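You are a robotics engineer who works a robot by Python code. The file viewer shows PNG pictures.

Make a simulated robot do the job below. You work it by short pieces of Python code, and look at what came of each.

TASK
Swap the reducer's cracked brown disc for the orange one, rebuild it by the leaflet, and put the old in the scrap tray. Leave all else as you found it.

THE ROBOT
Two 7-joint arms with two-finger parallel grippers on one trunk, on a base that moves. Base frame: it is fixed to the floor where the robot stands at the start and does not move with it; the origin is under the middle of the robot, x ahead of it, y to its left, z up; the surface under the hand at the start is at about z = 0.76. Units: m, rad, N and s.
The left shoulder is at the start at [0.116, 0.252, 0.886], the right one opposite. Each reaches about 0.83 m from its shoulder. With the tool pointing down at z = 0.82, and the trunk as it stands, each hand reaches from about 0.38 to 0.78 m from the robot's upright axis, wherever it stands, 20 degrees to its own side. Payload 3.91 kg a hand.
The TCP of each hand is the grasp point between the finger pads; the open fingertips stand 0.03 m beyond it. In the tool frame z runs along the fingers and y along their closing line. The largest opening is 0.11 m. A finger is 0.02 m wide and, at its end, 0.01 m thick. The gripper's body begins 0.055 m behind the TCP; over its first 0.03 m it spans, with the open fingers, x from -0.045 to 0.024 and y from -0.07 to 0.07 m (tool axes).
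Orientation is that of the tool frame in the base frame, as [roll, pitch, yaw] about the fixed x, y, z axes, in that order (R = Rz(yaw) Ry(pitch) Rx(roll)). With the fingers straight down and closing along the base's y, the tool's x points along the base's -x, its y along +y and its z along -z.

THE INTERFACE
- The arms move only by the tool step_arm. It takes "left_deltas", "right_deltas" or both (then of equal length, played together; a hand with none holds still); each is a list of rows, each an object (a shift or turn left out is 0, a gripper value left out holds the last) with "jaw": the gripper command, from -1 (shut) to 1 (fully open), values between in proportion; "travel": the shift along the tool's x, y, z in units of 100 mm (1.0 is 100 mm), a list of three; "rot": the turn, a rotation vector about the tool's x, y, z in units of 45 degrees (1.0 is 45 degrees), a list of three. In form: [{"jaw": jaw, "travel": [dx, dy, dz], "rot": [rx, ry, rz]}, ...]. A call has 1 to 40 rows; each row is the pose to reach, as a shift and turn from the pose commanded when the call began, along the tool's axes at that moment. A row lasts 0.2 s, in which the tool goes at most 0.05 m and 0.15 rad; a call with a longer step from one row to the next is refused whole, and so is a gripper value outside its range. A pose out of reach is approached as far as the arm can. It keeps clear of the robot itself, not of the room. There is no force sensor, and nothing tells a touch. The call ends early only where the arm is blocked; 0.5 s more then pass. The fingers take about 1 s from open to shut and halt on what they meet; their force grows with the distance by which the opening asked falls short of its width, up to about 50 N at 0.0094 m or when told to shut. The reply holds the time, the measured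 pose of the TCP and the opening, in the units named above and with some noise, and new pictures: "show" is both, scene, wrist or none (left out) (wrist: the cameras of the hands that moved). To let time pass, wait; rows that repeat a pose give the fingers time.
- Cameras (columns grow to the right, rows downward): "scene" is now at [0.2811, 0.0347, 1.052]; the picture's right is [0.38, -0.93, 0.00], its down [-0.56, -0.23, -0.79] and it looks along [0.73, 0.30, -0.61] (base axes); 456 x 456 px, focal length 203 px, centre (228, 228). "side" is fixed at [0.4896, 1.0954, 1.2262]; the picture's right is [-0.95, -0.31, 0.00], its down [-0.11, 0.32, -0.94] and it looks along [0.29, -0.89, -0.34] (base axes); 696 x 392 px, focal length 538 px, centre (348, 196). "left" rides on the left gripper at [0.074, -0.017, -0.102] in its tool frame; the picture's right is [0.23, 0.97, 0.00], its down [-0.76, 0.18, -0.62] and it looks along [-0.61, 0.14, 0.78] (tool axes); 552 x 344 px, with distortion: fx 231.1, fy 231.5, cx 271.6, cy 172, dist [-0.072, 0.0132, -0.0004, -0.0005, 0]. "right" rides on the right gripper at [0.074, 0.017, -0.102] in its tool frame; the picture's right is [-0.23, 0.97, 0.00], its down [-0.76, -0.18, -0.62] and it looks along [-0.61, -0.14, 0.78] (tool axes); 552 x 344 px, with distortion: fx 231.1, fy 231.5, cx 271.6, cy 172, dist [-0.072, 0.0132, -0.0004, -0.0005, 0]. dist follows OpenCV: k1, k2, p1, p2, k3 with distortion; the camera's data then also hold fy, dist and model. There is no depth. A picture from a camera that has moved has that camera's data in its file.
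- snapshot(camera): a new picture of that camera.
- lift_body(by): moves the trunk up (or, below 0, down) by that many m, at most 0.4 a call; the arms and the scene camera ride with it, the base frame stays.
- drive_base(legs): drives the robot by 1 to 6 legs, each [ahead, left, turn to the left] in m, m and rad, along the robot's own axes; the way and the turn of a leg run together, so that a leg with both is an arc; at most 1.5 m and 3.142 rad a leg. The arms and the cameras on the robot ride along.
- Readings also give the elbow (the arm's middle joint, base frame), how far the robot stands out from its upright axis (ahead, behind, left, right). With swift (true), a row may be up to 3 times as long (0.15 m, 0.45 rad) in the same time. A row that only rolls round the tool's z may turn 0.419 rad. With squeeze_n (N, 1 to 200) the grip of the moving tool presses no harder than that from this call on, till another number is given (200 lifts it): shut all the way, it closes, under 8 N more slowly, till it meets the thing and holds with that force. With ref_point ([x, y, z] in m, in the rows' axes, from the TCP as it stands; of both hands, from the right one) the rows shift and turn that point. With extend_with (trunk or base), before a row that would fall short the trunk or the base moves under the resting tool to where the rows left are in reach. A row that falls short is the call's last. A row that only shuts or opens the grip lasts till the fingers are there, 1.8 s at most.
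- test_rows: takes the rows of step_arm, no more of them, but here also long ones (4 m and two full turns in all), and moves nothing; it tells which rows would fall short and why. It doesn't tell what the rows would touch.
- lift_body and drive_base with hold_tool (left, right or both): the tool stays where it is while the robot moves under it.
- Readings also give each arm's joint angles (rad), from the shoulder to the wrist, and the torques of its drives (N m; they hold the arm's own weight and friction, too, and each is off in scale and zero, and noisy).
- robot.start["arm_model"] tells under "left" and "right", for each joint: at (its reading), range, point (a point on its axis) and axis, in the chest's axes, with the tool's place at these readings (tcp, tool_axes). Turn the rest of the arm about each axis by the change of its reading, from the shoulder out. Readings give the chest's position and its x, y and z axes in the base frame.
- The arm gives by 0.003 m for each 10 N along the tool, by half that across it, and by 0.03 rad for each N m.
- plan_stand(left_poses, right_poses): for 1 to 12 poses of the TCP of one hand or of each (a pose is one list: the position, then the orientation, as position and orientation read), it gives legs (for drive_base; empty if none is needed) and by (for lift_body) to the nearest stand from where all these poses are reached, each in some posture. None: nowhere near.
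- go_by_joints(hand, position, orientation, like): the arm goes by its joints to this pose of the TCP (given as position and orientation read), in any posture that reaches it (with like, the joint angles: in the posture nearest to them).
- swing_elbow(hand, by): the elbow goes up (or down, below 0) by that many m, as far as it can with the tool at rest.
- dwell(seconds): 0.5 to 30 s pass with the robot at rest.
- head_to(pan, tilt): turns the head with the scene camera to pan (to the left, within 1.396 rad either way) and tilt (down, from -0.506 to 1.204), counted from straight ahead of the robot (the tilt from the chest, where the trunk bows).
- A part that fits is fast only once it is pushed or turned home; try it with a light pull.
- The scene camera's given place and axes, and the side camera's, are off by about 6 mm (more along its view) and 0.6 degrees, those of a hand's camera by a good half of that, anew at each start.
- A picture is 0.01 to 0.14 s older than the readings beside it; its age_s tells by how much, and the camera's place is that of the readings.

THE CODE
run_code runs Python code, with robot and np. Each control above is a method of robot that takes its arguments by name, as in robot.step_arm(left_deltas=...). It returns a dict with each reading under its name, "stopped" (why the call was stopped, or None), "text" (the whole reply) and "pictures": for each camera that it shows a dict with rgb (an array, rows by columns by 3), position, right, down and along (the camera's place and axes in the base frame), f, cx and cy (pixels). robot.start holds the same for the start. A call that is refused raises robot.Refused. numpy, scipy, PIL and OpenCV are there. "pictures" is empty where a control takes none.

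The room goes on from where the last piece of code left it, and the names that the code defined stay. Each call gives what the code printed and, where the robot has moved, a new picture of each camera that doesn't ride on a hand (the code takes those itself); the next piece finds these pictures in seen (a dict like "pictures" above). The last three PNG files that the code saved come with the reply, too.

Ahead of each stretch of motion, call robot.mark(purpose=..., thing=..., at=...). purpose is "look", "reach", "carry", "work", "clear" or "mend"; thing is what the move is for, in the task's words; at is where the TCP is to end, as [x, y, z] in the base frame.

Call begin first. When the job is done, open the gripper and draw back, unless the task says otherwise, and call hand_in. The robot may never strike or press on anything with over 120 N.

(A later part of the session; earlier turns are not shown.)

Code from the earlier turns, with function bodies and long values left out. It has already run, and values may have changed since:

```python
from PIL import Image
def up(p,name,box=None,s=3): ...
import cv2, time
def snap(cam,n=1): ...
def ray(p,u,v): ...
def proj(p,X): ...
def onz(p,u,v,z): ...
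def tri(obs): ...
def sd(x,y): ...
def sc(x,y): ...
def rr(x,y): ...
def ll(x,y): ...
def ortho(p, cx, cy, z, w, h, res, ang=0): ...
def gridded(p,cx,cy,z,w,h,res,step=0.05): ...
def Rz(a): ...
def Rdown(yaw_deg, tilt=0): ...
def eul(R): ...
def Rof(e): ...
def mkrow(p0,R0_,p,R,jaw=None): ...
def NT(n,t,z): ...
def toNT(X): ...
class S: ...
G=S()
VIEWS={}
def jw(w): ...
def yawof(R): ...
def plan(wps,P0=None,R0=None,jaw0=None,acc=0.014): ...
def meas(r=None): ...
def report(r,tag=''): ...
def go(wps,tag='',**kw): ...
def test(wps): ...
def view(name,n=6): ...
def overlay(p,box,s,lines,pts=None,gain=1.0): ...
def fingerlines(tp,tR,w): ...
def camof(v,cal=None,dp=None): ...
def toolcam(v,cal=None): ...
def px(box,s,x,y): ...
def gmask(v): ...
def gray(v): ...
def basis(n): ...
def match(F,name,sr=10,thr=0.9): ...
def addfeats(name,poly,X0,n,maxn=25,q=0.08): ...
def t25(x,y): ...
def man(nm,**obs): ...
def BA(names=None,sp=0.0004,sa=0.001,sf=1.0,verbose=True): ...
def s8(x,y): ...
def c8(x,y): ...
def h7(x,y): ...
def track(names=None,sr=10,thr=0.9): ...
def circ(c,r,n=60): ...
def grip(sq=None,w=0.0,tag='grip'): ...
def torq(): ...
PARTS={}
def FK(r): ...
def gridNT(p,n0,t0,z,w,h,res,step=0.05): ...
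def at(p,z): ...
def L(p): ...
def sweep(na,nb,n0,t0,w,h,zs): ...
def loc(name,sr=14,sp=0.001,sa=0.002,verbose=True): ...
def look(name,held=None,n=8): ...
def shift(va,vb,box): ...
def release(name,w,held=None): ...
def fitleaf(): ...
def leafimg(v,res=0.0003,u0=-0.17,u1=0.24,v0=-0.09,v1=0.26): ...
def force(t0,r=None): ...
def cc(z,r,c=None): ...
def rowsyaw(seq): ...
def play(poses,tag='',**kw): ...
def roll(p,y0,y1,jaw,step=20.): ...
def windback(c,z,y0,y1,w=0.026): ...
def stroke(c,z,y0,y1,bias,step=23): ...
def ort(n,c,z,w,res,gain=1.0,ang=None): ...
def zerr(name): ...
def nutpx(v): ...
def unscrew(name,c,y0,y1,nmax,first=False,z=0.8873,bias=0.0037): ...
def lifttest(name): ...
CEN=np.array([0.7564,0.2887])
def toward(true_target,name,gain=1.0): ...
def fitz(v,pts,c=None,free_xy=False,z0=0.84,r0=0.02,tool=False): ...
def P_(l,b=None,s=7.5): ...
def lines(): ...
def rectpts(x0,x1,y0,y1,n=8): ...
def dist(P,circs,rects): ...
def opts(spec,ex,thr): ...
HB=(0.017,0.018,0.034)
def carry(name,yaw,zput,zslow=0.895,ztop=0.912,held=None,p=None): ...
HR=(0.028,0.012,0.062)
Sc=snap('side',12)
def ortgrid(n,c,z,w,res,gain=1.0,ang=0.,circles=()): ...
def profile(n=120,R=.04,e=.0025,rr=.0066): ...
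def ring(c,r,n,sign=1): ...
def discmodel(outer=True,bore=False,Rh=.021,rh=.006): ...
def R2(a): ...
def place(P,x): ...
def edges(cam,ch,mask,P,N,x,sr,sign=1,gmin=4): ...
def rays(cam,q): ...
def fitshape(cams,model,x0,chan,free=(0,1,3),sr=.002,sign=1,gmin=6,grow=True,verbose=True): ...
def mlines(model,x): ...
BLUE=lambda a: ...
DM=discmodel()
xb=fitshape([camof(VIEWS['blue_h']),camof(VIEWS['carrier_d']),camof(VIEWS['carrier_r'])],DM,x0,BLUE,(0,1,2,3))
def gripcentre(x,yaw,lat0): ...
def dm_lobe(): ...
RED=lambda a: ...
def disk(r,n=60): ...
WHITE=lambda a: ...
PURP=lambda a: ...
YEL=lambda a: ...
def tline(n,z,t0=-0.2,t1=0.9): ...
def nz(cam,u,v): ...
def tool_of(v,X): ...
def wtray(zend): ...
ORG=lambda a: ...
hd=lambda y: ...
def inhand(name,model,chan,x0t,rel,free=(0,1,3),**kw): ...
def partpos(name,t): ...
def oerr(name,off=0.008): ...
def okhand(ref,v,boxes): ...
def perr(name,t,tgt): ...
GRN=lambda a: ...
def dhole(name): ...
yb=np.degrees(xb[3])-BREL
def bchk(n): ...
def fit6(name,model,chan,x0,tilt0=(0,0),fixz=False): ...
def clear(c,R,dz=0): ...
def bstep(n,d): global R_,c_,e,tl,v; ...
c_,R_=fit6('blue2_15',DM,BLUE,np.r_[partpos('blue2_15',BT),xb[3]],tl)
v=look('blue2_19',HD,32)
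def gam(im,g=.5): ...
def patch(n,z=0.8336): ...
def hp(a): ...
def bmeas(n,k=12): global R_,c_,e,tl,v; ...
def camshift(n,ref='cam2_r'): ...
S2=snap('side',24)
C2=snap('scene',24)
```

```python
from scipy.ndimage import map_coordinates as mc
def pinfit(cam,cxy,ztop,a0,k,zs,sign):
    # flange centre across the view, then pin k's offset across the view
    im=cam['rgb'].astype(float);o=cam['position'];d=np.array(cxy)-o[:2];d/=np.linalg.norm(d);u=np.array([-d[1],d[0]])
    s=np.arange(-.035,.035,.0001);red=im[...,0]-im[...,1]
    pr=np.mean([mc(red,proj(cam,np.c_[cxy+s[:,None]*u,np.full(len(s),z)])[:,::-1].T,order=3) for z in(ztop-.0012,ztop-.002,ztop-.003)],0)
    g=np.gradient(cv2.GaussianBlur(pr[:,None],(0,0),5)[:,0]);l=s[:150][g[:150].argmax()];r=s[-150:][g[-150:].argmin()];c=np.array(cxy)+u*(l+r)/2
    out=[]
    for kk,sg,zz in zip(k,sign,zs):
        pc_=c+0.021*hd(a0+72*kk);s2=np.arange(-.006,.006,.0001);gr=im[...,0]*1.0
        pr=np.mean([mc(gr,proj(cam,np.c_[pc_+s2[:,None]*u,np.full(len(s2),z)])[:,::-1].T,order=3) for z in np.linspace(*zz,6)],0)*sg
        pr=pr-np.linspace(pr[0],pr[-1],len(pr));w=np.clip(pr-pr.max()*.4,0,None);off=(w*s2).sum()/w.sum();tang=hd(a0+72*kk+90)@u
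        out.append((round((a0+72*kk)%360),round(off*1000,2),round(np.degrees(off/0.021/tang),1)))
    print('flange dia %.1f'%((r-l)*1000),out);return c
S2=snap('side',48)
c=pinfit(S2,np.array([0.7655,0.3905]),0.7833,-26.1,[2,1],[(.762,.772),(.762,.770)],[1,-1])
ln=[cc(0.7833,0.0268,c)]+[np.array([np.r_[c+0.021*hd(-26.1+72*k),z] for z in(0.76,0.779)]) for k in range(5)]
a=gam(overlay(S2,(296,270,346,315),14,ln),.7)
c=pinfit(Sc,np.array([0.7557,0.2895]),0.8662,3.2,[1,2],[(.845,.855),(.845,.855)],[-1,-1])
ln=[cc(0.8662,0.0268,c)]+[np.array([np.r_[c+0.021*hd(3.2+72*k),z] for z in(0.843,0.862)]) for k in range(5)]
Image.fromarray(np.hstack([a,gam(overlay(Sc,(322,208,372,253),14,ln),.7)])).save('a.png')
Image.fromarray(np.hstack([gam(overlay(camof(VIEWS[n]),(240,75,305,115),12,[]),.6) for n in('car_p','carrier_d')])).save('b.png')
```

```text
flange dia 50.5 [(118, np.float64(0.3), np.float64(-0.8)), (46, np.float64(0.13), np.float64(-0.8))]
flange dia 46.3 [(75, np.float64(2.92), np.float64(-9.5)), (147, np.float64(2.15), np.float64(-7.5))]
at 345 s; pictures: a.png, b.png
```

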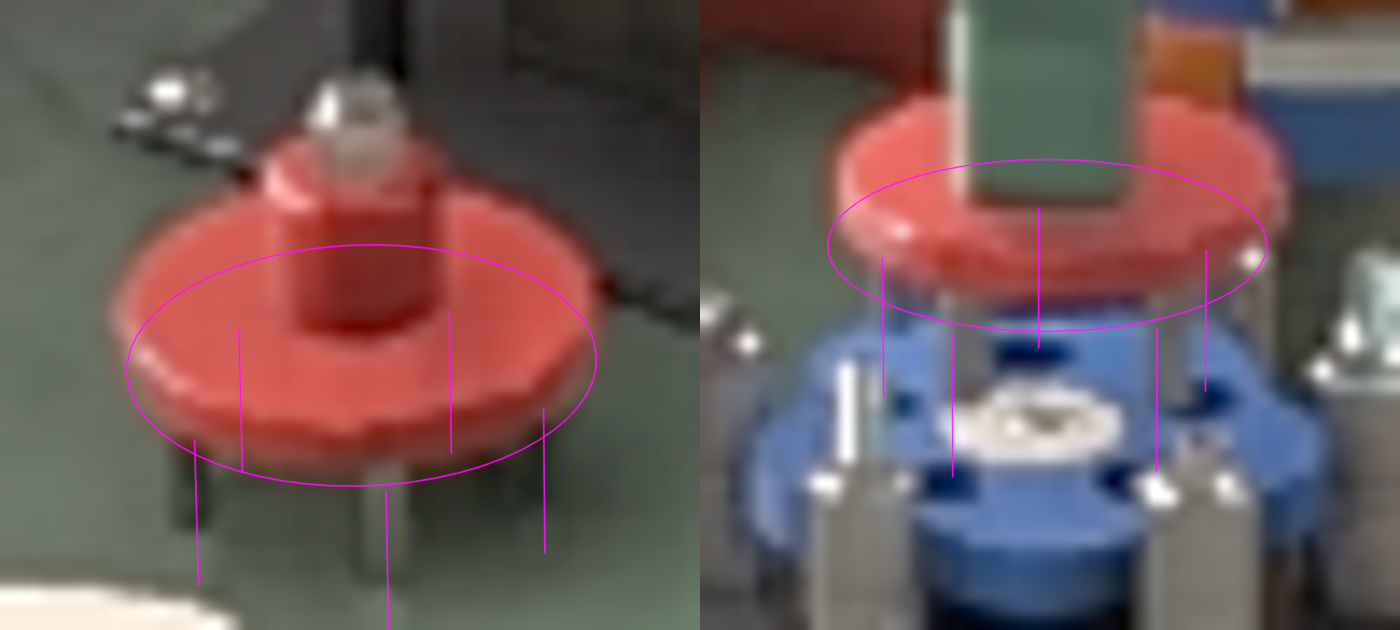

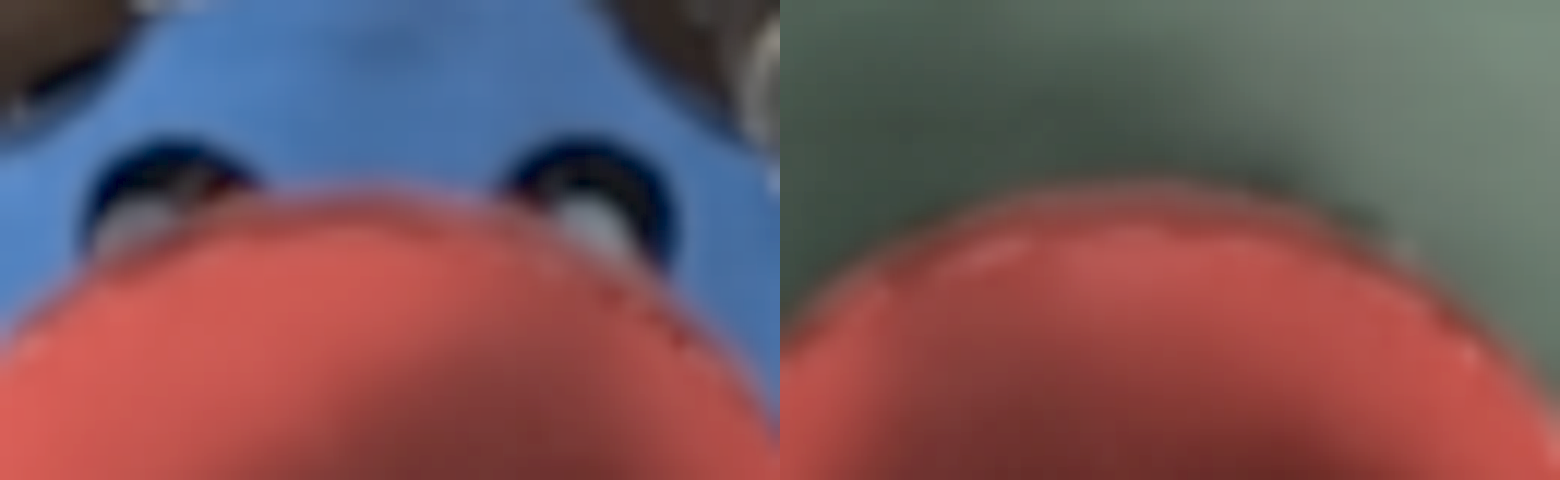

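```python
pc=np.array([0.7650,0.3910,0.8168])
robot.mark(purpose='reach',thing='red carrier',at=L(pc))
p0=G.P+[0,0.0006,0]
go([dict(p=at(p0,0.880),v=0.008),dict(p=at(p0,0.904),v=0.02,r=0.01),dict(p=at(pc,0.904),yaw=-14,w=0.036,r=0.025),dict(p=at(pc,0.845),v=0.025)],'to carrier',squeeze_n=35)
v=look('car2_h',None);c=camof(v)
xs=fitshape([c],disk(0.0268),np.r_[pc[:2],0.7833,0],RED,free=(0,1),sr=.003);print(tool_of(v,xs))
Image.fromarray(overlay(c,(190,40,350,190),5,mlines(disk(0.0268),xs))).save('a.png')
```

```text
to carrier t=348.6 p [0.7619 0.3913 0.8415] yaw -14.07 err mm [-3.1  0.3 -3.5] tool [ 3.1 -0.5] mrad [ 4.   1.1 -1.3] open 36.4 
car2_h loc [0.7623 0.3925 0.8426] yaw -14.01 true-cmd [-2.7  1.5 -2.4] rot [ 2.5  3.3 -0.2] FK-true [-0.6  0.6  0.2] n 28 med 0.10
fit xyz [0.7646 0.3918 0.7833] ang 0.00 grow [0.06 0.  ] n [41] med 0.17
[-0.0026 -0.0002  0.0592]
at 349 s; pictures: scene, side, a.png
```

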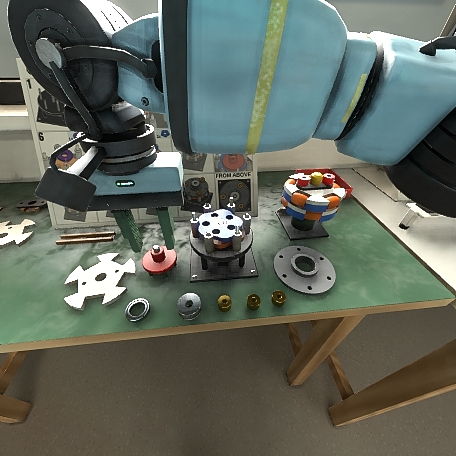

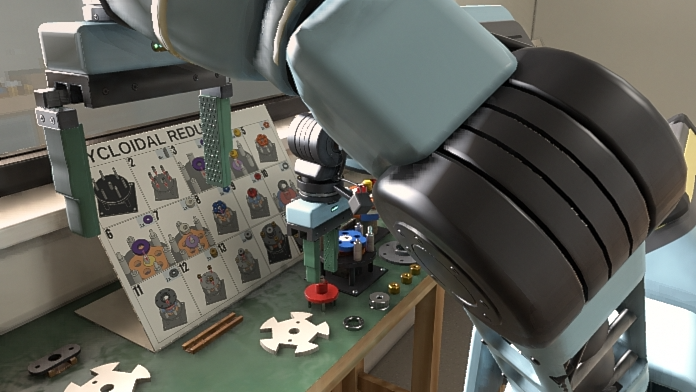

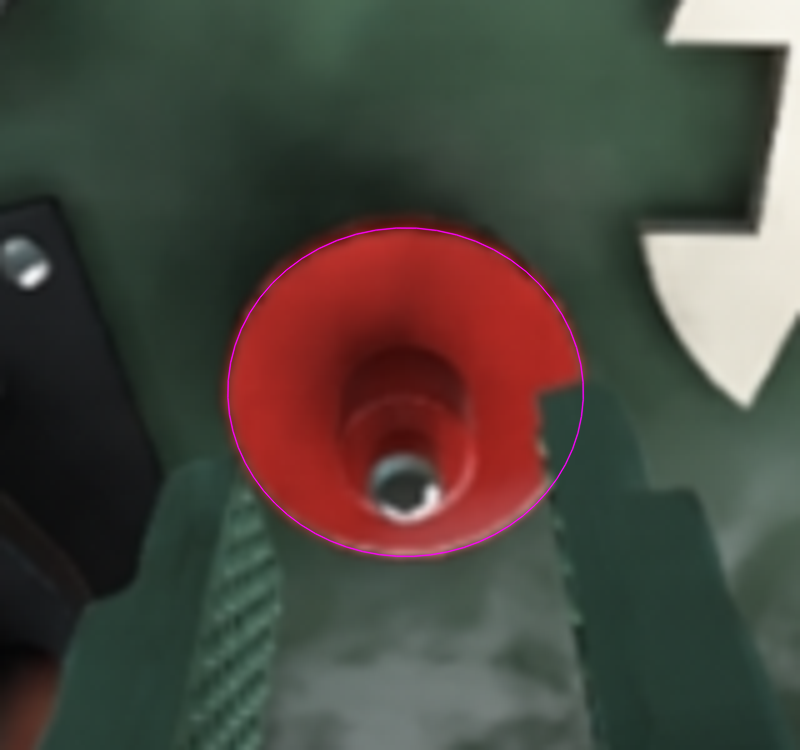

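```python
go([dict(p=np.array([0.7660,0.3912,0.832]),v=0.008),dict(p=np.array([0.7660,0.3912,0.8170]),v=0.006)],'down')
v=look('car2_o',HR);a=inhand('car2_o',disk(0.0268),RED,[0,0,camof(v)['tp2'][2]-0.7833],0,free=(0,1));print(a[0])
if abs(a[0][1]+0.0002)<0.0009 and abs(a[0][0])<0.002:
    grip(35);v=look('car2_g',HR);a=inhand('car2_g',disk(0.0268),RED,[0,0,camof(v)['tp2'][2]-0.7833],0,free=(0,1));print(a[0])
    print(shift(VIEWS['carrier_d'],v,(258,145,282,168)),shift(VIEWS['car_g'],v,(258,145,282,168)))
S3=snap('side',48);c=pinfit(S3,np.array([0.7655,0.3905]),0.7833+.006,-26.1,[2,1],[(.769,.777),(.769,.775)],[1,-1]);c=pinfit(S2,np.array([0.7655,0.3905]),0.7833+.006,-26.1,[2,1],[(.769,.777),(.769,.775)],[1,-1])
Image.fromarray(np.hstack([gam(overlay(camof(VIEWS[n]),(215,60,330,190),5,[]),.7) for n in('carrier_d',list(VIEWS)[-1])])).save('a.png')
```

```text
down t=350.0 p [0.7656 0.3928 0.8157] yaw -14.07 err mm [-0.4  1.6 -1.3] tool [0.8 1.5] mrad [ 4.   1.1 -1.3] open 36.4 
car2_o loc [0.7653 0.3918 0.8153] yaw -14.02 true-cmd [-0.7  0.6 -1.7] rot [ 2.4  3.9 -0.3] FK-true [-0.3  0.2  0.7] n 26 med 0.11
fit xyz [-0.0007 -0.0004 -0.032 ] ang 0.00 grow [0.13 0.  ] n [31] med 0.09
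[ 0.0007 -0.0005  0.032 ]
grip t=351.2 p [0.7656 0.3927 0.8157] yaw -14.07 err mm [-0.4  1.5 -1.3] tool [0.8 1.4] mrad [ 4.   1.1 -1.3] open 18.5 
car2_g loc [0.7653 0.3917 0.8155] yaw -14.01 true-cmd [-0.7  0.5 -1.5] rot [ 2.   4.9 -0.1] FK-true [-0.3  0.3  0.4] n 28 med 0.12
fit xyz [-0.0004 -0.     -0.0322] ang 0.00 grow [0.24 0.  ] n [25] med 0.19
[ 0.0004 -0.      0.0322]
(0.0, 1.375, 0.99) (0.875, 1.125, 0.94)
flange dia 53.1 [(118, np.float64(-0.63), np.float64(1.7)), (46, np.float64(-0.12), np.float64(0.8))]
flange dia 53.0 [(118, np.float64(-0.46), np.float64(1.2)), (46, np.float64(-0.29), np.float64(1.9))]
at 351 s; pictures: scene, side, a.png
```

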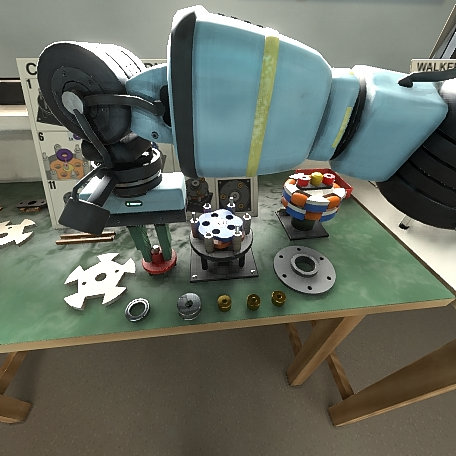

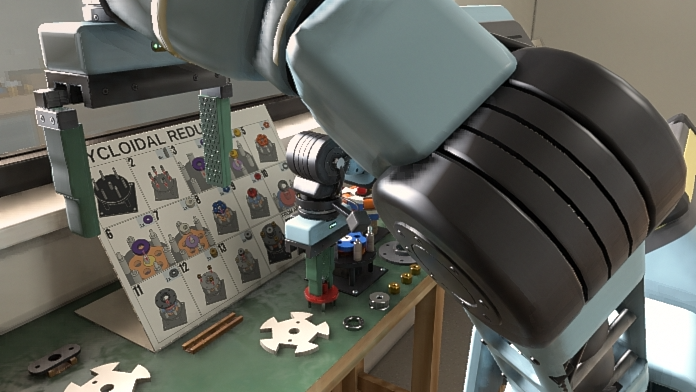

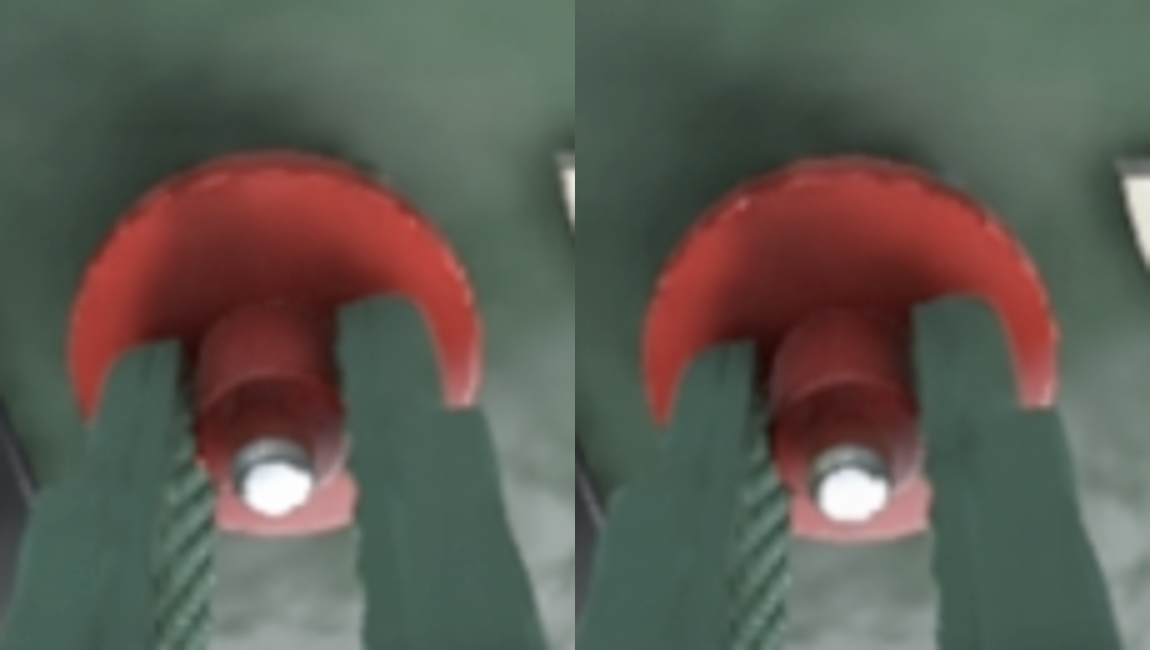

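```python
KT=np.array([.0003,0,.0557]);KG=np.array([0.7563,0.2884])
pt=np.r_[KG+0.0003*hd(14),0.8712]
robot.mark(purpose='carry',thing='red carrier',at=L(pt))
pq=pt+[0.0002,0.0,0]
go([dict(p=at(G.P,0.828),v=0.008),dict(p=at(G.P,0.932),v=0.03,r=0.018),dict(p=at(pq,0.932),yaw=14.4,v=0.03,r=0.012),dict(p=at(pq,0.905),v=0.012),dict(p=at(pq,0.8945),v=0.005)],'over discs')
v=look('car2_1',HR,16);t0=torq();e=perr('car2_1',KT,KG);print(inhand('car2_1',disk(0.0268),RED,[0,0,.0322],0,free=(0,1))[0])
c=camof(v);cp=partpos('car2_1',KT)
ln=[cc(cp[2]+.0005,0.0025,cp[:2]+0.021*hd(2.9+72*k)) for k in range(5)]
c0=camof(VIEWS['car_p']);cp0=partpos('car_p',np.array([.0005,-.0003,.057]));ln0=[cc(cp0[2]+.0005,0.0025,cp0[:2]+0.021*hd(3.2+72*k)) for k in range(5)]
Image.fromarray(np.hstack([gam(overlay(c,(240,75,305,115),12,ln),.6),gam(overlay(c0,(240,75,305,115),12,ln0),.6)])).save('a.png')
S3=snap('side',32);Image.fromarray(np.hstack([gam(overlay(s_,(322,208,372,258),14,[]),.7) for s_ in(S3,Sc)])).save('b.png')
```

```text
over discs t=354.6 p [0.7565 0.2879 0.8933] yaw 14.30 err mm [-0.3 -0.6 -1.2] tool [ 0.4 -0.5] mrad [-6.4 -1.6 -1.7] open 18.5 
car2_1 loc [0.7567 0.2888 0.8932] yaw 14.34 true-cmd [-0.1  0.3 -1.3] rot [-6.  -2.2 -1.1] FK-true [ 0.9 -0.1 -0.5] n 26 med 0.11
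 err xy [ 0.19 -0.01] bottom z 0.8375 F [0. 0. 0.]
fit xyz [-0.0004 -0.0003 -0.0322] ang 0.00 grow [0.1 0. ] n [24] med 0.17
[ 0.0004 -0.0003  0.0322]
at 355 s; pictures: scene, side, a.png, b.png
```

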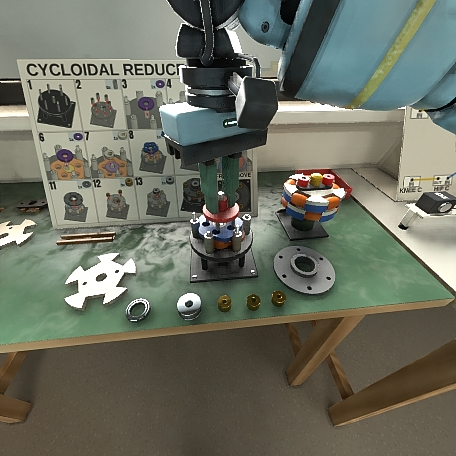

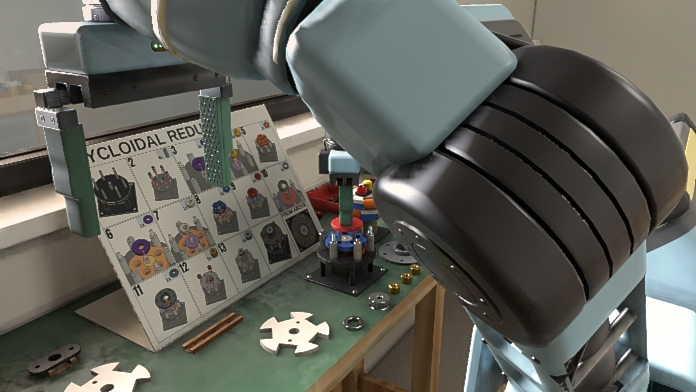

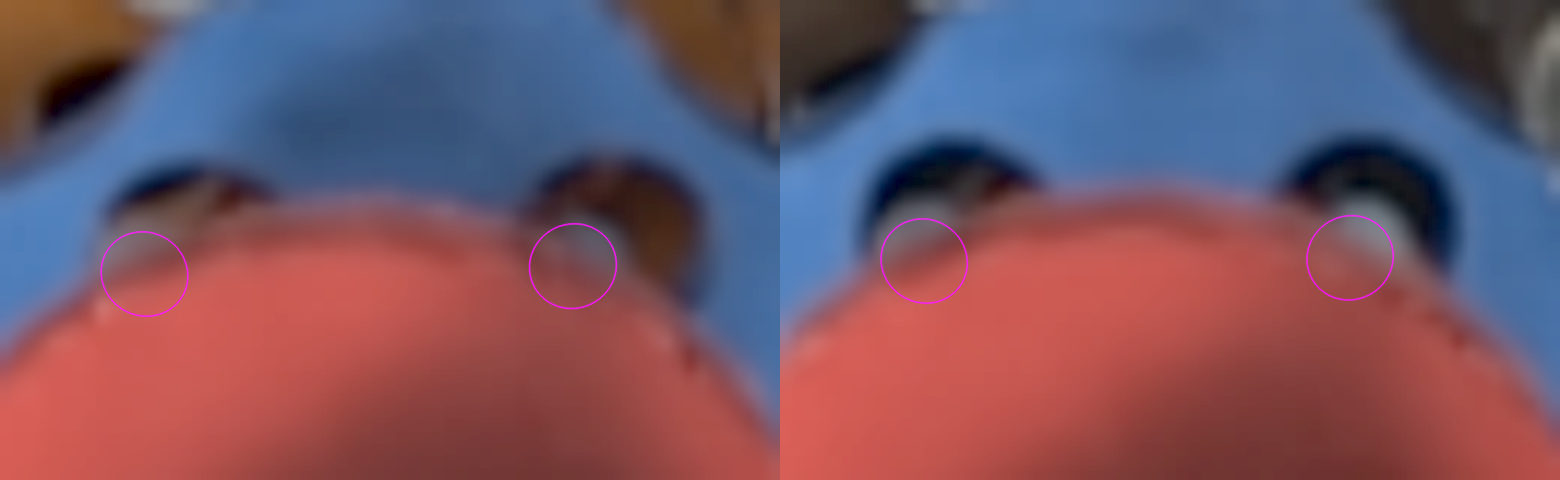

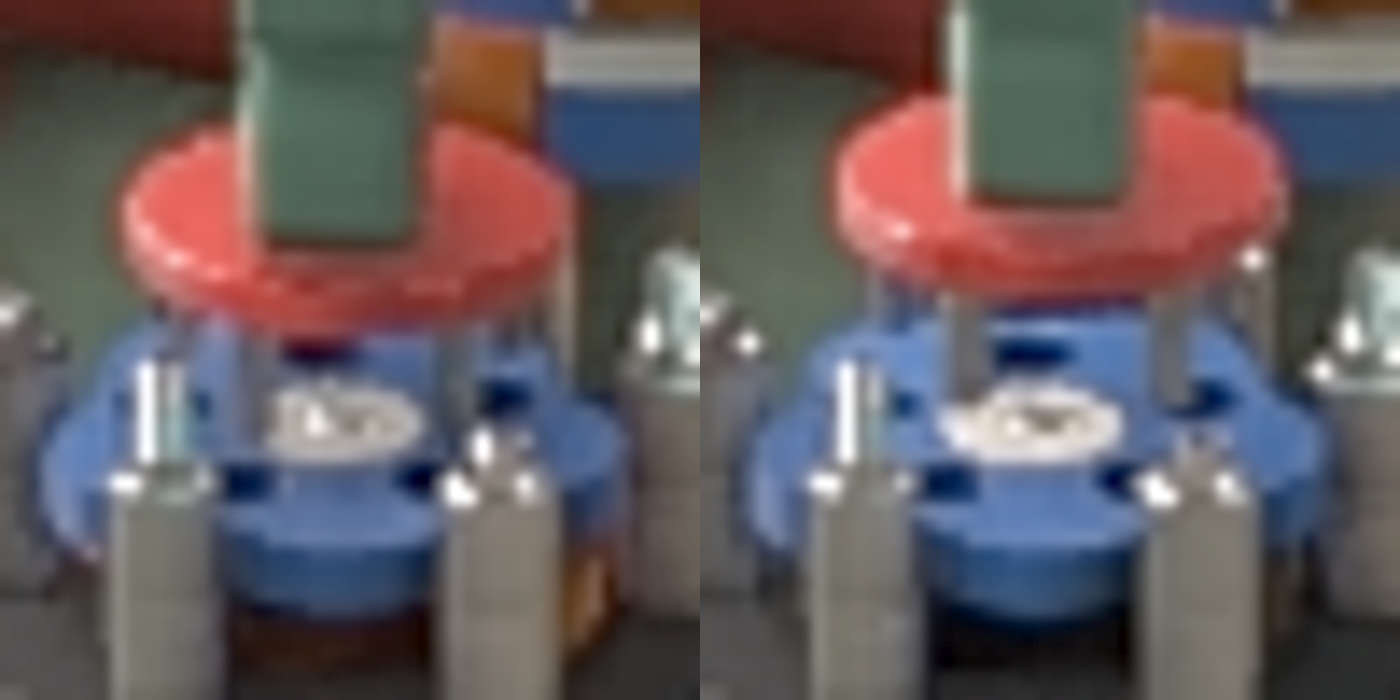

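```python
p0=G.P.copy();bz=p0[2]-e[2]
KX=[(258,145,282,168)]
go([dict(p=np.r_[p0[:2]+0.0013*hd(68),bz+0.8350],v=0.002),dict(p=np.r_[p0[:2]+0.0013*hd(68),bz+0.8310],v=0.002),dict(p=np.r_[p0[:2]-0.0002*hd(68),bz+0.8240],v=0.002)],'in')
v=look('car2_2',HR,10);e=perr('car2_2',KT,KG);okhand('car2_1',v,KX);print('along ecc',e[:2]@hd(68)*1000)
up(v,'a.png',(205,60,335,190),6)
```

```text
in t=356.4 p [0.7559 0.2892 0.8815] yaw 14.30 err mm [-0.8  0.9  0.5] tool [0.6 1.1] mrad [-6.6 -0.7 -1.7] open 18.5 
car2_2 loc [0.7557 0.2889 0.8817] yaw 14.34 true-cmd [-1.   0.6  0.8] rot [-6.  -1.6 -1. ] FK-true [ 0.8 -0.1  0. ] n 25 med 0.13
 err xy [-0.76  0.12] bottom z 0.8260 F [-0.6  0.1  0.4]
 in-hand [[0.0, -0.125]]
along ecc -0.16957446228128978
at 356 s; pictures: scene, side, a.png
```

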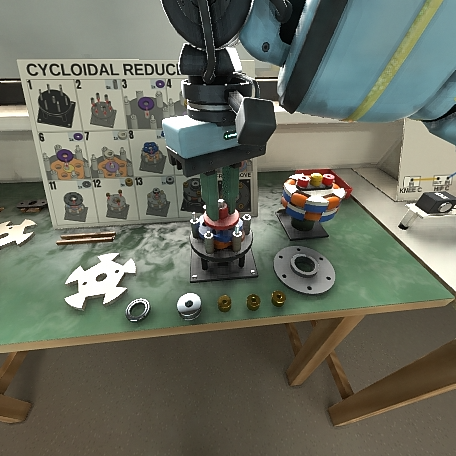

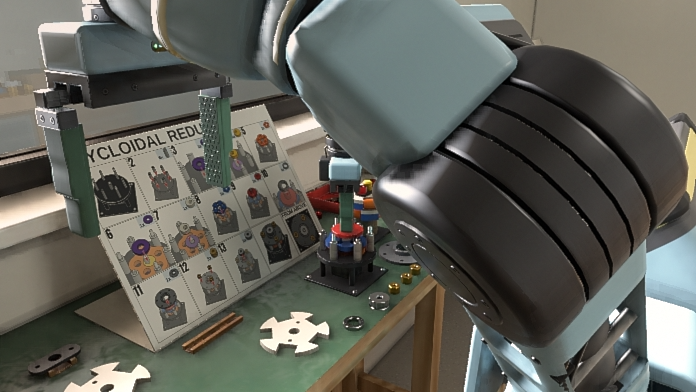

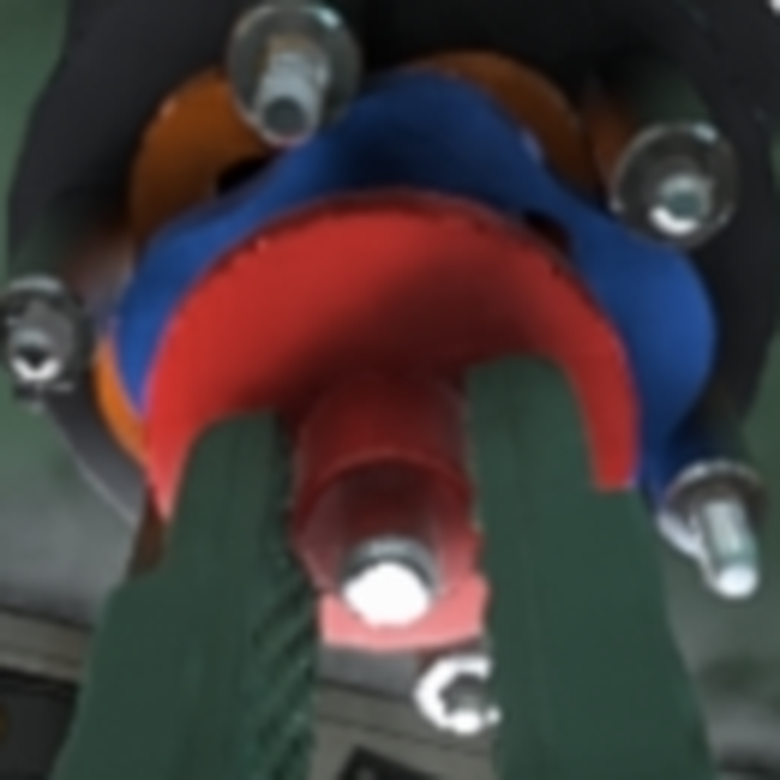

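```python
go([dict(p=G.P+[0.0002,-0.0002,-0.0065],v=0.0015)],'in')
v=look('car2_3',HR,10);e=perr('car2_3',KT,KG);d=okhand('car2_1',v,KX)
if e[2]<0.8202 and d<.6:
    go([dict(p=G.P+[-e[0]*.5,-e[1]*.3,0.8151-e[2]],v=0.0015)],'seat')
    v=look('car2_4',HR,10);e=perr('car2_4',KT,KG);d=okhand('car2_1',v,KX)
Image.fromarray(np.hstack([overlay(camof(VIEWS[n]),(205,60,335,190),5,[]) for n in(list(VIEWS)[-1],'car_g')])).save('a.png')
```

```text
in t=357.7 p [0.7573 0.2889 0.8738] yaw 14.47 err mm [ 0.4  0.8 -0.7] tool [-0.6  0.7] mrad [-7.1 -2.9  1.3] open 18.5 
car2_3 loc [0.7568 0.2888 0.8738] yaw 14.39 true-cmd [-0.1  0.7 -0.7] rot [-7.1 -2.6 -0.2] FK-true [0.6 0.1 0.1] n 25 med 0.10
 err xy [ 0.37 -0.08] bottom z 0.8181 F [-0.   0.8  1.1]
 in-hand [[0.0, -0.125]]
seat t=358.4 p [0.7564 0.2873 0.8709] yaw 14.42 err mm [-0.3 -0.8 -0.6] tool [ 0.5 -0.7] mrad [-3.2 -1.9  0.3] open 18.5 
car2_4 loc [0.7564 0.2878 0.8708] yaw 14.36 true-cmd [-0.3 -0.3 -0.7] rot [-4.3 -2.5 -0.7] FK-true [0.8 0.1 0.8] n 27 med 0.14
 err xy [-0.04 -0.87] bottom z 0.8151 F [-0.8 -0.1  0.8]
 in-hand [[0.0, -0.125]]
at 358 s; pictures: scene, side, a.png
```

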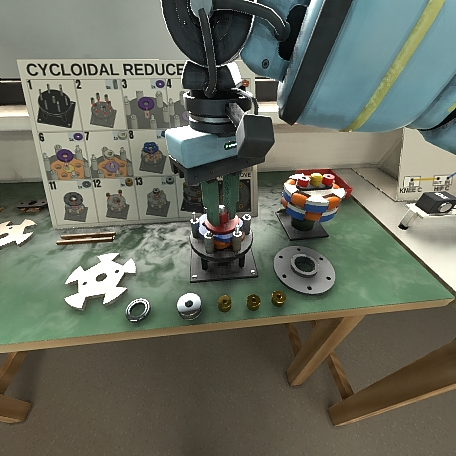

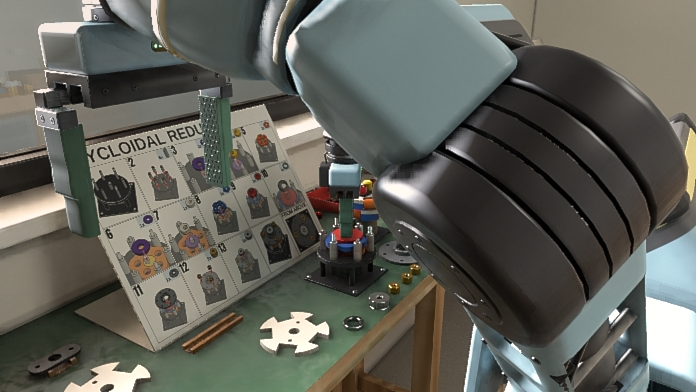

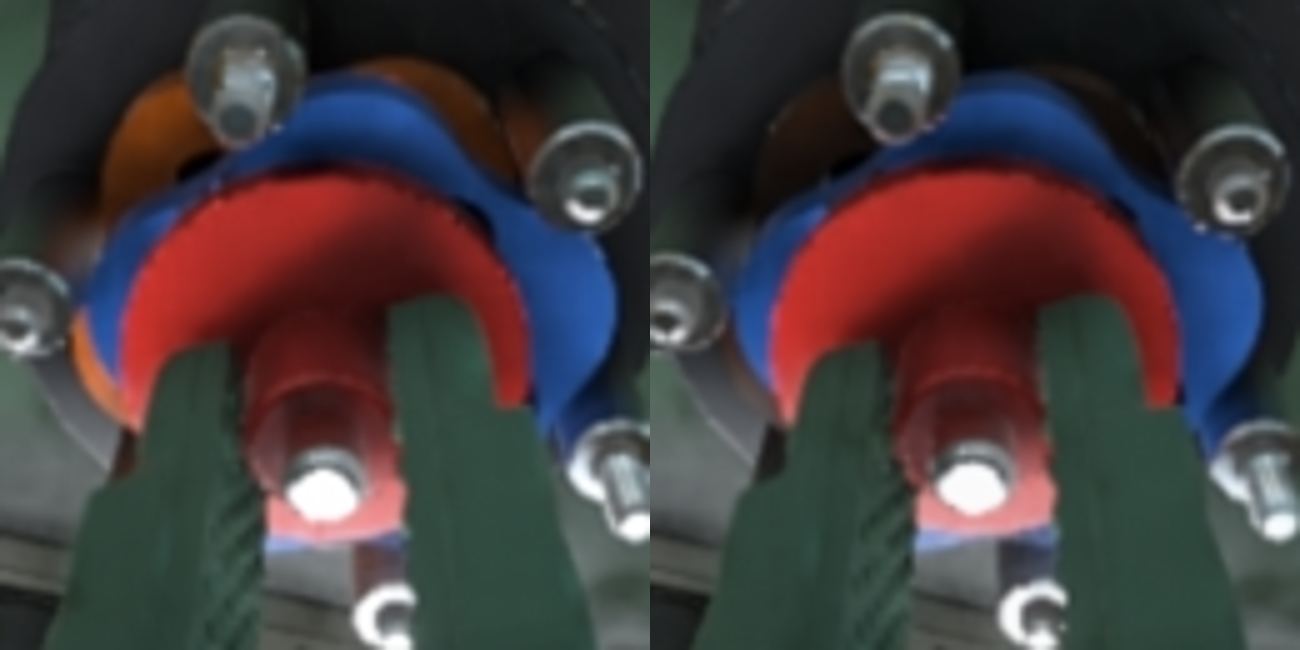

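```python
go([dict(p=G.P+[0.0001,0.0007,-0.0014],v=0.001)],'seat')
v=look('car2_5',HR,10);e=perr('car2_5',KT,CEN);d=okhand('car2_1',v,KX)
robot.mark(purpose='clear',thing='red carrier',at=L(at(G.P,0.905)))
grip(None,0.034,'release');v=look('car2_r',HR,12)
for n in('car_h','car_o','car2_r'):
    x=fitshape([camof(VIEWS[n])],disk(0.0268),np.r_[CEN[:2],0.8388,0],RED,free=(0,1));x=fitshape([camof(VIEWS[n])],disk(0.0268),np.r_[CEN[:2],0.8388,0],RED,free=(0,1,2),grow=False)
Image.fromarray(np.hstack([overlay(camof(VIEWS[n]),(205,60,335,190),5,[cc(0.866,0.004,CEN[:2]),cc(0.856,0.01,CEN[:2])]) for n in('car2_r','car_o')])).save('a.png')
print(PARTS['bearing']['put'][0],[(camof(VIEWS[n])['tp2'],VIEWS[n]['tp']) for n in('bearing_d','bearing_r','brg_g','brg_p')])
Image.fromarray(np.hstack([gam(overlay(camof(VIEWS[n]),(225,80,315,170),4,[]),.7) for n in('brg_g','brg_p','bearing_d','bearing_r')])).save('b.png')
```

```text
seat t=359.0 p [0.7554 0.2902 0.871 ] yaw 14.36 err mm [-1.4  1.4  0.9] tool [1.  1.7] mrad [-7.1 -2.9 -0.7] open 18.5 
car2_5 loc [0.7556 0.2901 0.871 ] yaw 14.32 true-cmd [-1.3  1.3  0.9] rot [-7.5 -3.3 -1.4] FK-true [ 0.8  0.1 -0.3] n 26 med 0.08
 err xy [-0.93  0.88] bottom z 0.8153 F [-1.2  1.8 -1.2]
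 in-hand [[0.0, -0.125]]
release t=359.6 p [0.7557 0.2903 0.8695] yaw 14.36 err mm [-1.1  1.5 -0.6] tool [0.7 1.7] mrad [-1.3 -5.5 -0.7] open 33.7 
car2_r loc [0.7555 0.2901 0.8698] yaw 14.37 true-cmd [-1.3  1.3 -0.3] rot [-0.7 -5.7 -0.5] FK-true [ 0.9 -0.   0.7] n 26 med 0.09
fit xyz [0.7555 0.2886 0.8388] ang 0.00 grow [0.04 0.  ] n [39] med 0.13
fit xyz [0.7554 0.2886 0.8391] ang 0.00 grow [-0.  0.] n [39] med 0.12
fit xyz [0.7554 0.2886 0.8388] ang 0.00 grow [0.18 0.  ] n [30] med 0.11
fit xyz [0.7549 0.2886 0.8397] ang 0.00 grow [-0.  0.] n [30] med 0.11
fit xyz [0.7553 0.2895 0.8388] ang 0.00 grow [-0.11  0.  ] n [29] med 0.08
fit xyz [0.7557 0.2894 0.8383] ang 0.00 grow [-0.  0.] n [29] med 0.11
[0.6985 0.432  0.7906] [(array([0.699 , 0.433 , 0.7899]), array([0.699 , 0.433 , 0.7899])), (array([0.6987, 0.433 , 0.7899]), array([0.6987, 0.433 , 0.7899])), (array([0.7569, 0.2892, 0.87  ]), array([0.7576, 0.2903, 0.8694])), (array([0.7556, 0.2885, 0.8787]), array([0.756 , 0.2878, 0.879 ]))]
at 360 s; pictures: scene, side, a.png, b.png
```

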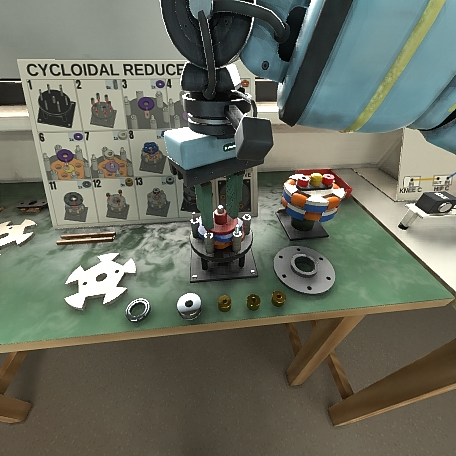

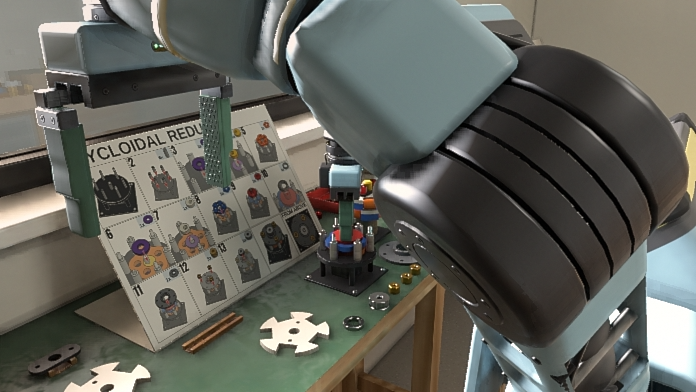

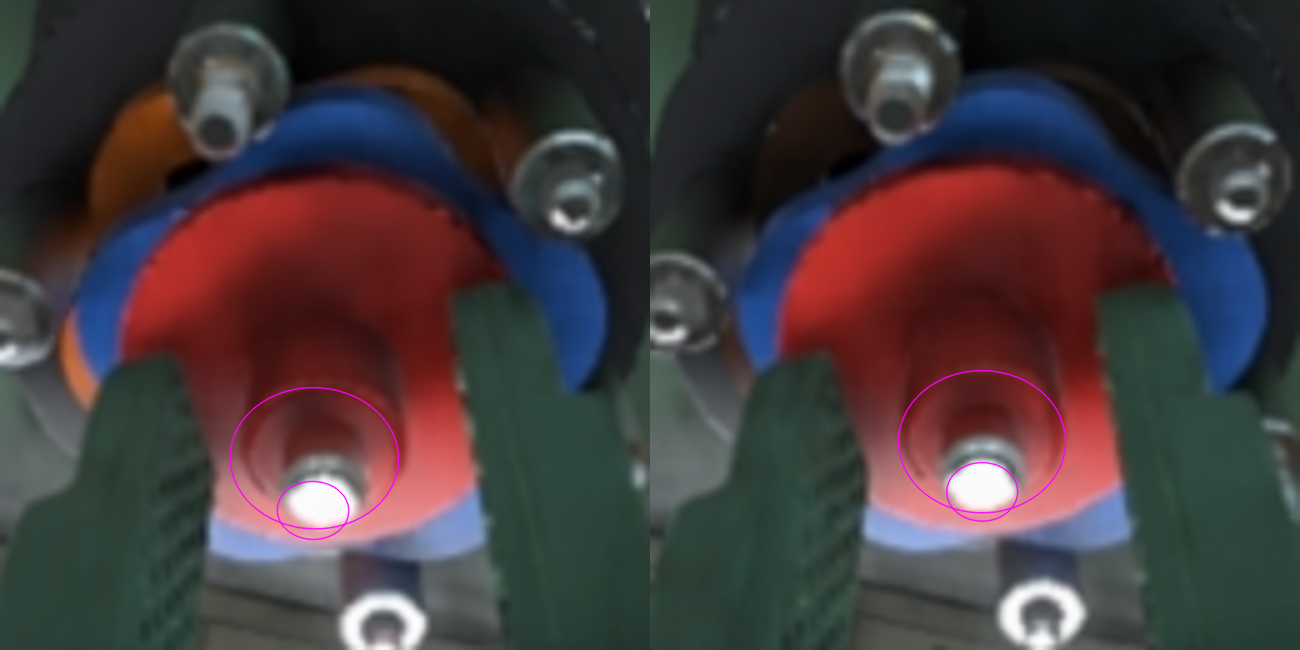

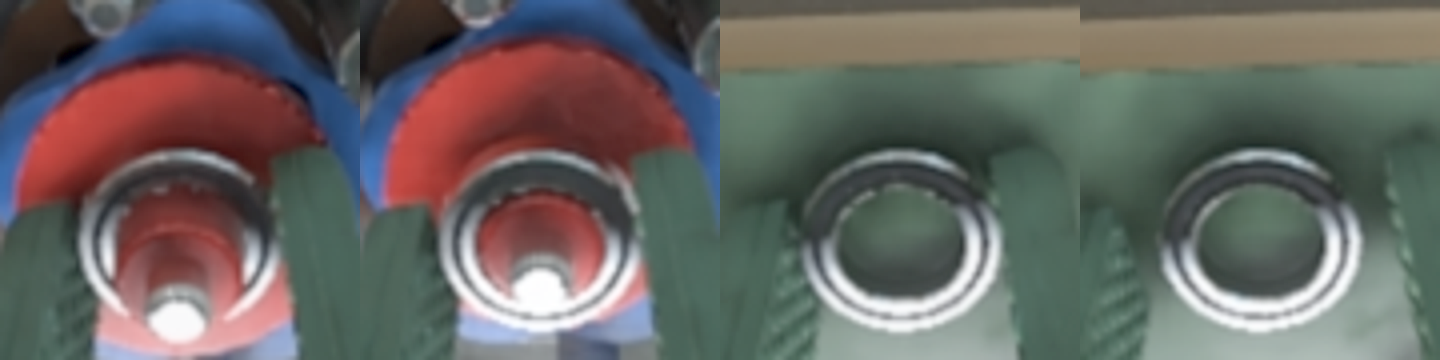

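```python
def blob(n,z=0.866,c0=None):
    c0=CEN[:2] if c0 is None else c0
    im=ort(n,np.r_[c0,z],z,0.016,0.0001).astype(float).min(-1);w=np.clip(im-200,0,None)>10;yy_,xx2=np.nonzero(w);h=im.shape[0]/2
    return np.round((np.array(c0)+np.array([h-.5-yy_.mean(),h-.5-xx2.mean()])*1e-4)*1000,2),int(w.sum())
for n in('cov_o','cov_g','brg_h','brg_o','brg_g','car_h','car_o','car_g','car2_5','car2_r'):print(n,blob(n))
pb=np.array([0.6985,0.4322,0.7906])
robot.mark(purpose='reach',thing='bearing',at=L(pb))
go([dict(p=at(G.P,0.895),v=0.015),dict(p=at(G.P,0.910),v=0.02,r=0.01),dict(p=at(pb,0.910),yaw=-4,w=0.044,r=0.035),dict(p=at(pb,0.807),v=0.03)],'to bearing')
v=view('brg2_h',8)
GRY=lambda a:a.mean(-1)
def brgfit(n,z,x0=(0,0)):
    a=inhand(n,disk(0.0158),GRY,[x0[0],x0[1],z],0,free=(0,1),grow=False,verbose=False,sr=.002);print(n,np.round(a[0]*1000,2));return a
for n in('brg_g','brg_p','bearing_d','bearing_r'):brgfit(n,0.0238)
a=brgfit('brg2_h',0.0238+v['tp'][2]-0.7899)
Image.fromarray(overlay(a[2],(210,60,330,170),6,mlines(disk(0.0158),a[3]))).save('a.png')
```

```text
cov_o (array([757.7 , 289.05]), 2118)
cov_g (array([756.49, 289.11]), 3594)
brg_h (array([758.52, 288.41]), 1873)
brg_o (array([756.49, 288.93]), 4063)
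brg_g (array([756.8 , 289.05]), 3537)
car_h (array([757.34, 288.54]), 903)
car_o (array([755.6 , 288.37]), 3529)
car_g (array([756.37, 287.52]), 3466)
car2_5 (array([755.07, 289.47]), 3469)
car2_r (array([754.98, 289.45]), 3581)
to bearing t=362.4 p [0.6953 0.4327 0.8052] yaw -3.93 err mm [-3.2  0.5 -1.8] tool [3.2 0.3] mrad [ 1.5 -2.1  1.2] open 44.2 
brg_g [ 0.91  0.1  23.8 ]
brg_p [ 0.89  0.03 23.8 ]
bearing_d [ 0.85  0.05 23.8 ]
bearing_r [ 0.73 -0.27 23.8 ]
brg2_h [-1.61 -1.13 39.1 ]
at 362 s; pictures: scene, side, a.png
```

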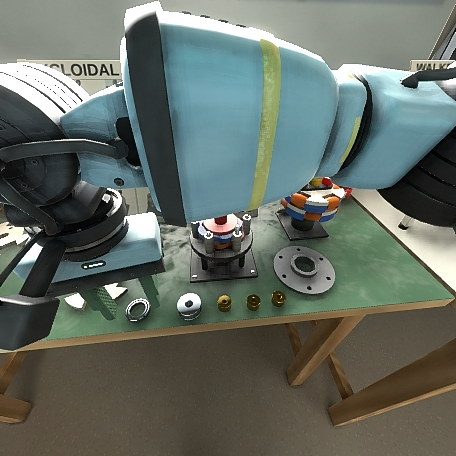

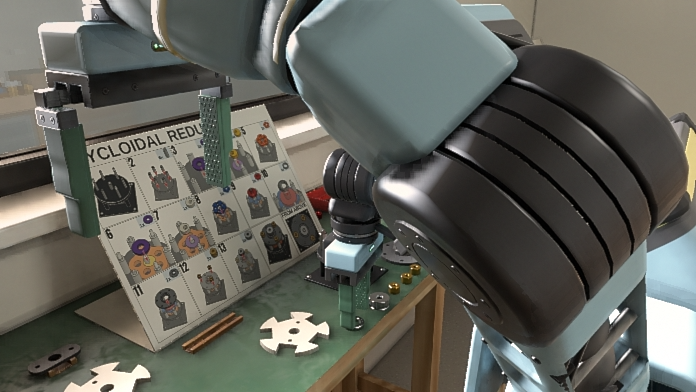

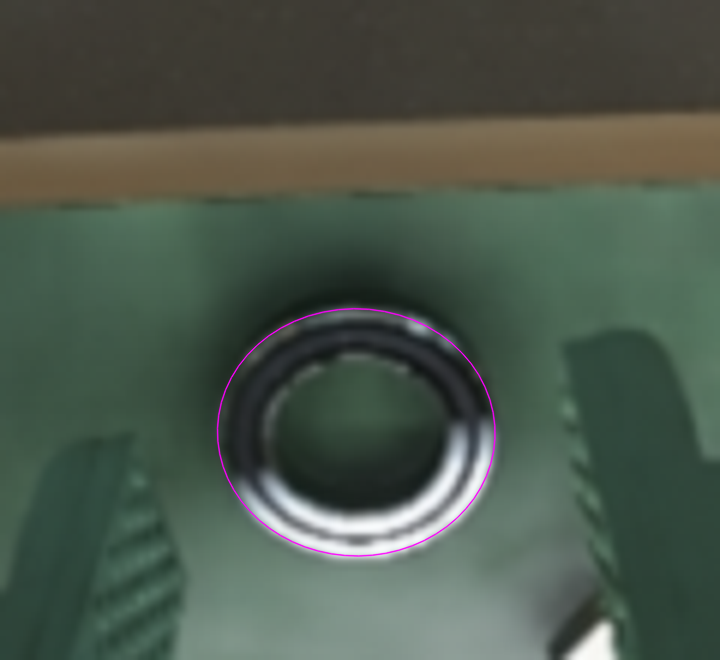

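```python
go([dict(p=np.array([0.6989,0.4316,0.7912]),v=0.005)],'down')
grip(25);v=view('brg2_g',8);a=brgfit('brg2_g',0.0238+v['tp'][2]-0.7899,(0.0005,0));print(shift(VIEWS['bearing_d'],v,(243,114,297,166)))
RT=a[0]+[0,0,0.007]
orig=partpos('brg_g',np.array([.0009,.0001,.0238]));print(orig)
RG=orig[:2]+(np.array([754.98,289.45])-np.array([756.8,289.05]))/1000;print(RG)
pt=np.r_[RG,0.846]-Rdown(15.4)@a[0]
robot.mark(purpose='carry',thing='bearing',at=L(pt))
pq=pt+[0.0004,0.0,0]
go([dict(p=at(G.P,0.80),v=0.01),dict(p=at(G.P,0.915),v=0.035,r=0.035),dict(p=at(pq,0.915),yaw=15.4,v=0.035,r=0.012),dict(p=at(pq,0.8915),v=0.006)],'over hub')
v=look('brg2_1',HB,12);t0=torq();e=perr('brg2_1',RT,RG);brgfit('brg2_1',a[0][2],a[0][:2])
Image.fromarray(gam(overlay(camof(v),(215,70,325,180),6,[cc(0.856,0.0095,RG),cc(0.839,0.0268,RG)]),.7)).save('a.png')
```

```text
down t=363.7 p [0.6972 0.4312 0.7899] yaw -3.93 err mm [-1.7 -0.4 -1.3] tool [ 1.7 -0.5] mrad [ 1.5 -2.1  1.2] open 44.2 
grip t=364.7 p [0.6972 0.431  0.7897] yaw -3.93 err mm [-1.7 -0.6 -1.5] tool [ 1.7 -0.7] mrad [-0.7 -2.   1.2] open 31.1 
brg2_g [-0.06 -0.04 23.6 ]
(0.25, 1.125, 0.98)
[0.7561 0.289  0.8462]
[0.7543 0.2894]
over hub t=367.9 p [0.7545 0.2906 0.8908] yaw 15.39 err mm [-0.1  1.1 -0.7] tool [-0.2  1.1] mrad [ 2.   2.6 -0.2] open 31.1 
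brg2_1 loc [0.7548 0.2904 0.8902] yaw 15.36 true-cmd [ 0.2  0.9 -1.3] rot [ 1.4  2.2 -0.7] FK-true [-1.   0.3 -0.1] n 27 med 0.11
 err xy [0.56 0.94] bottom z 0.8596 F [0. 0. 0.]
brg2_1 [-0.26  0.24 23.6 ]
at 368 s; pictures: scene, side, a.png
```

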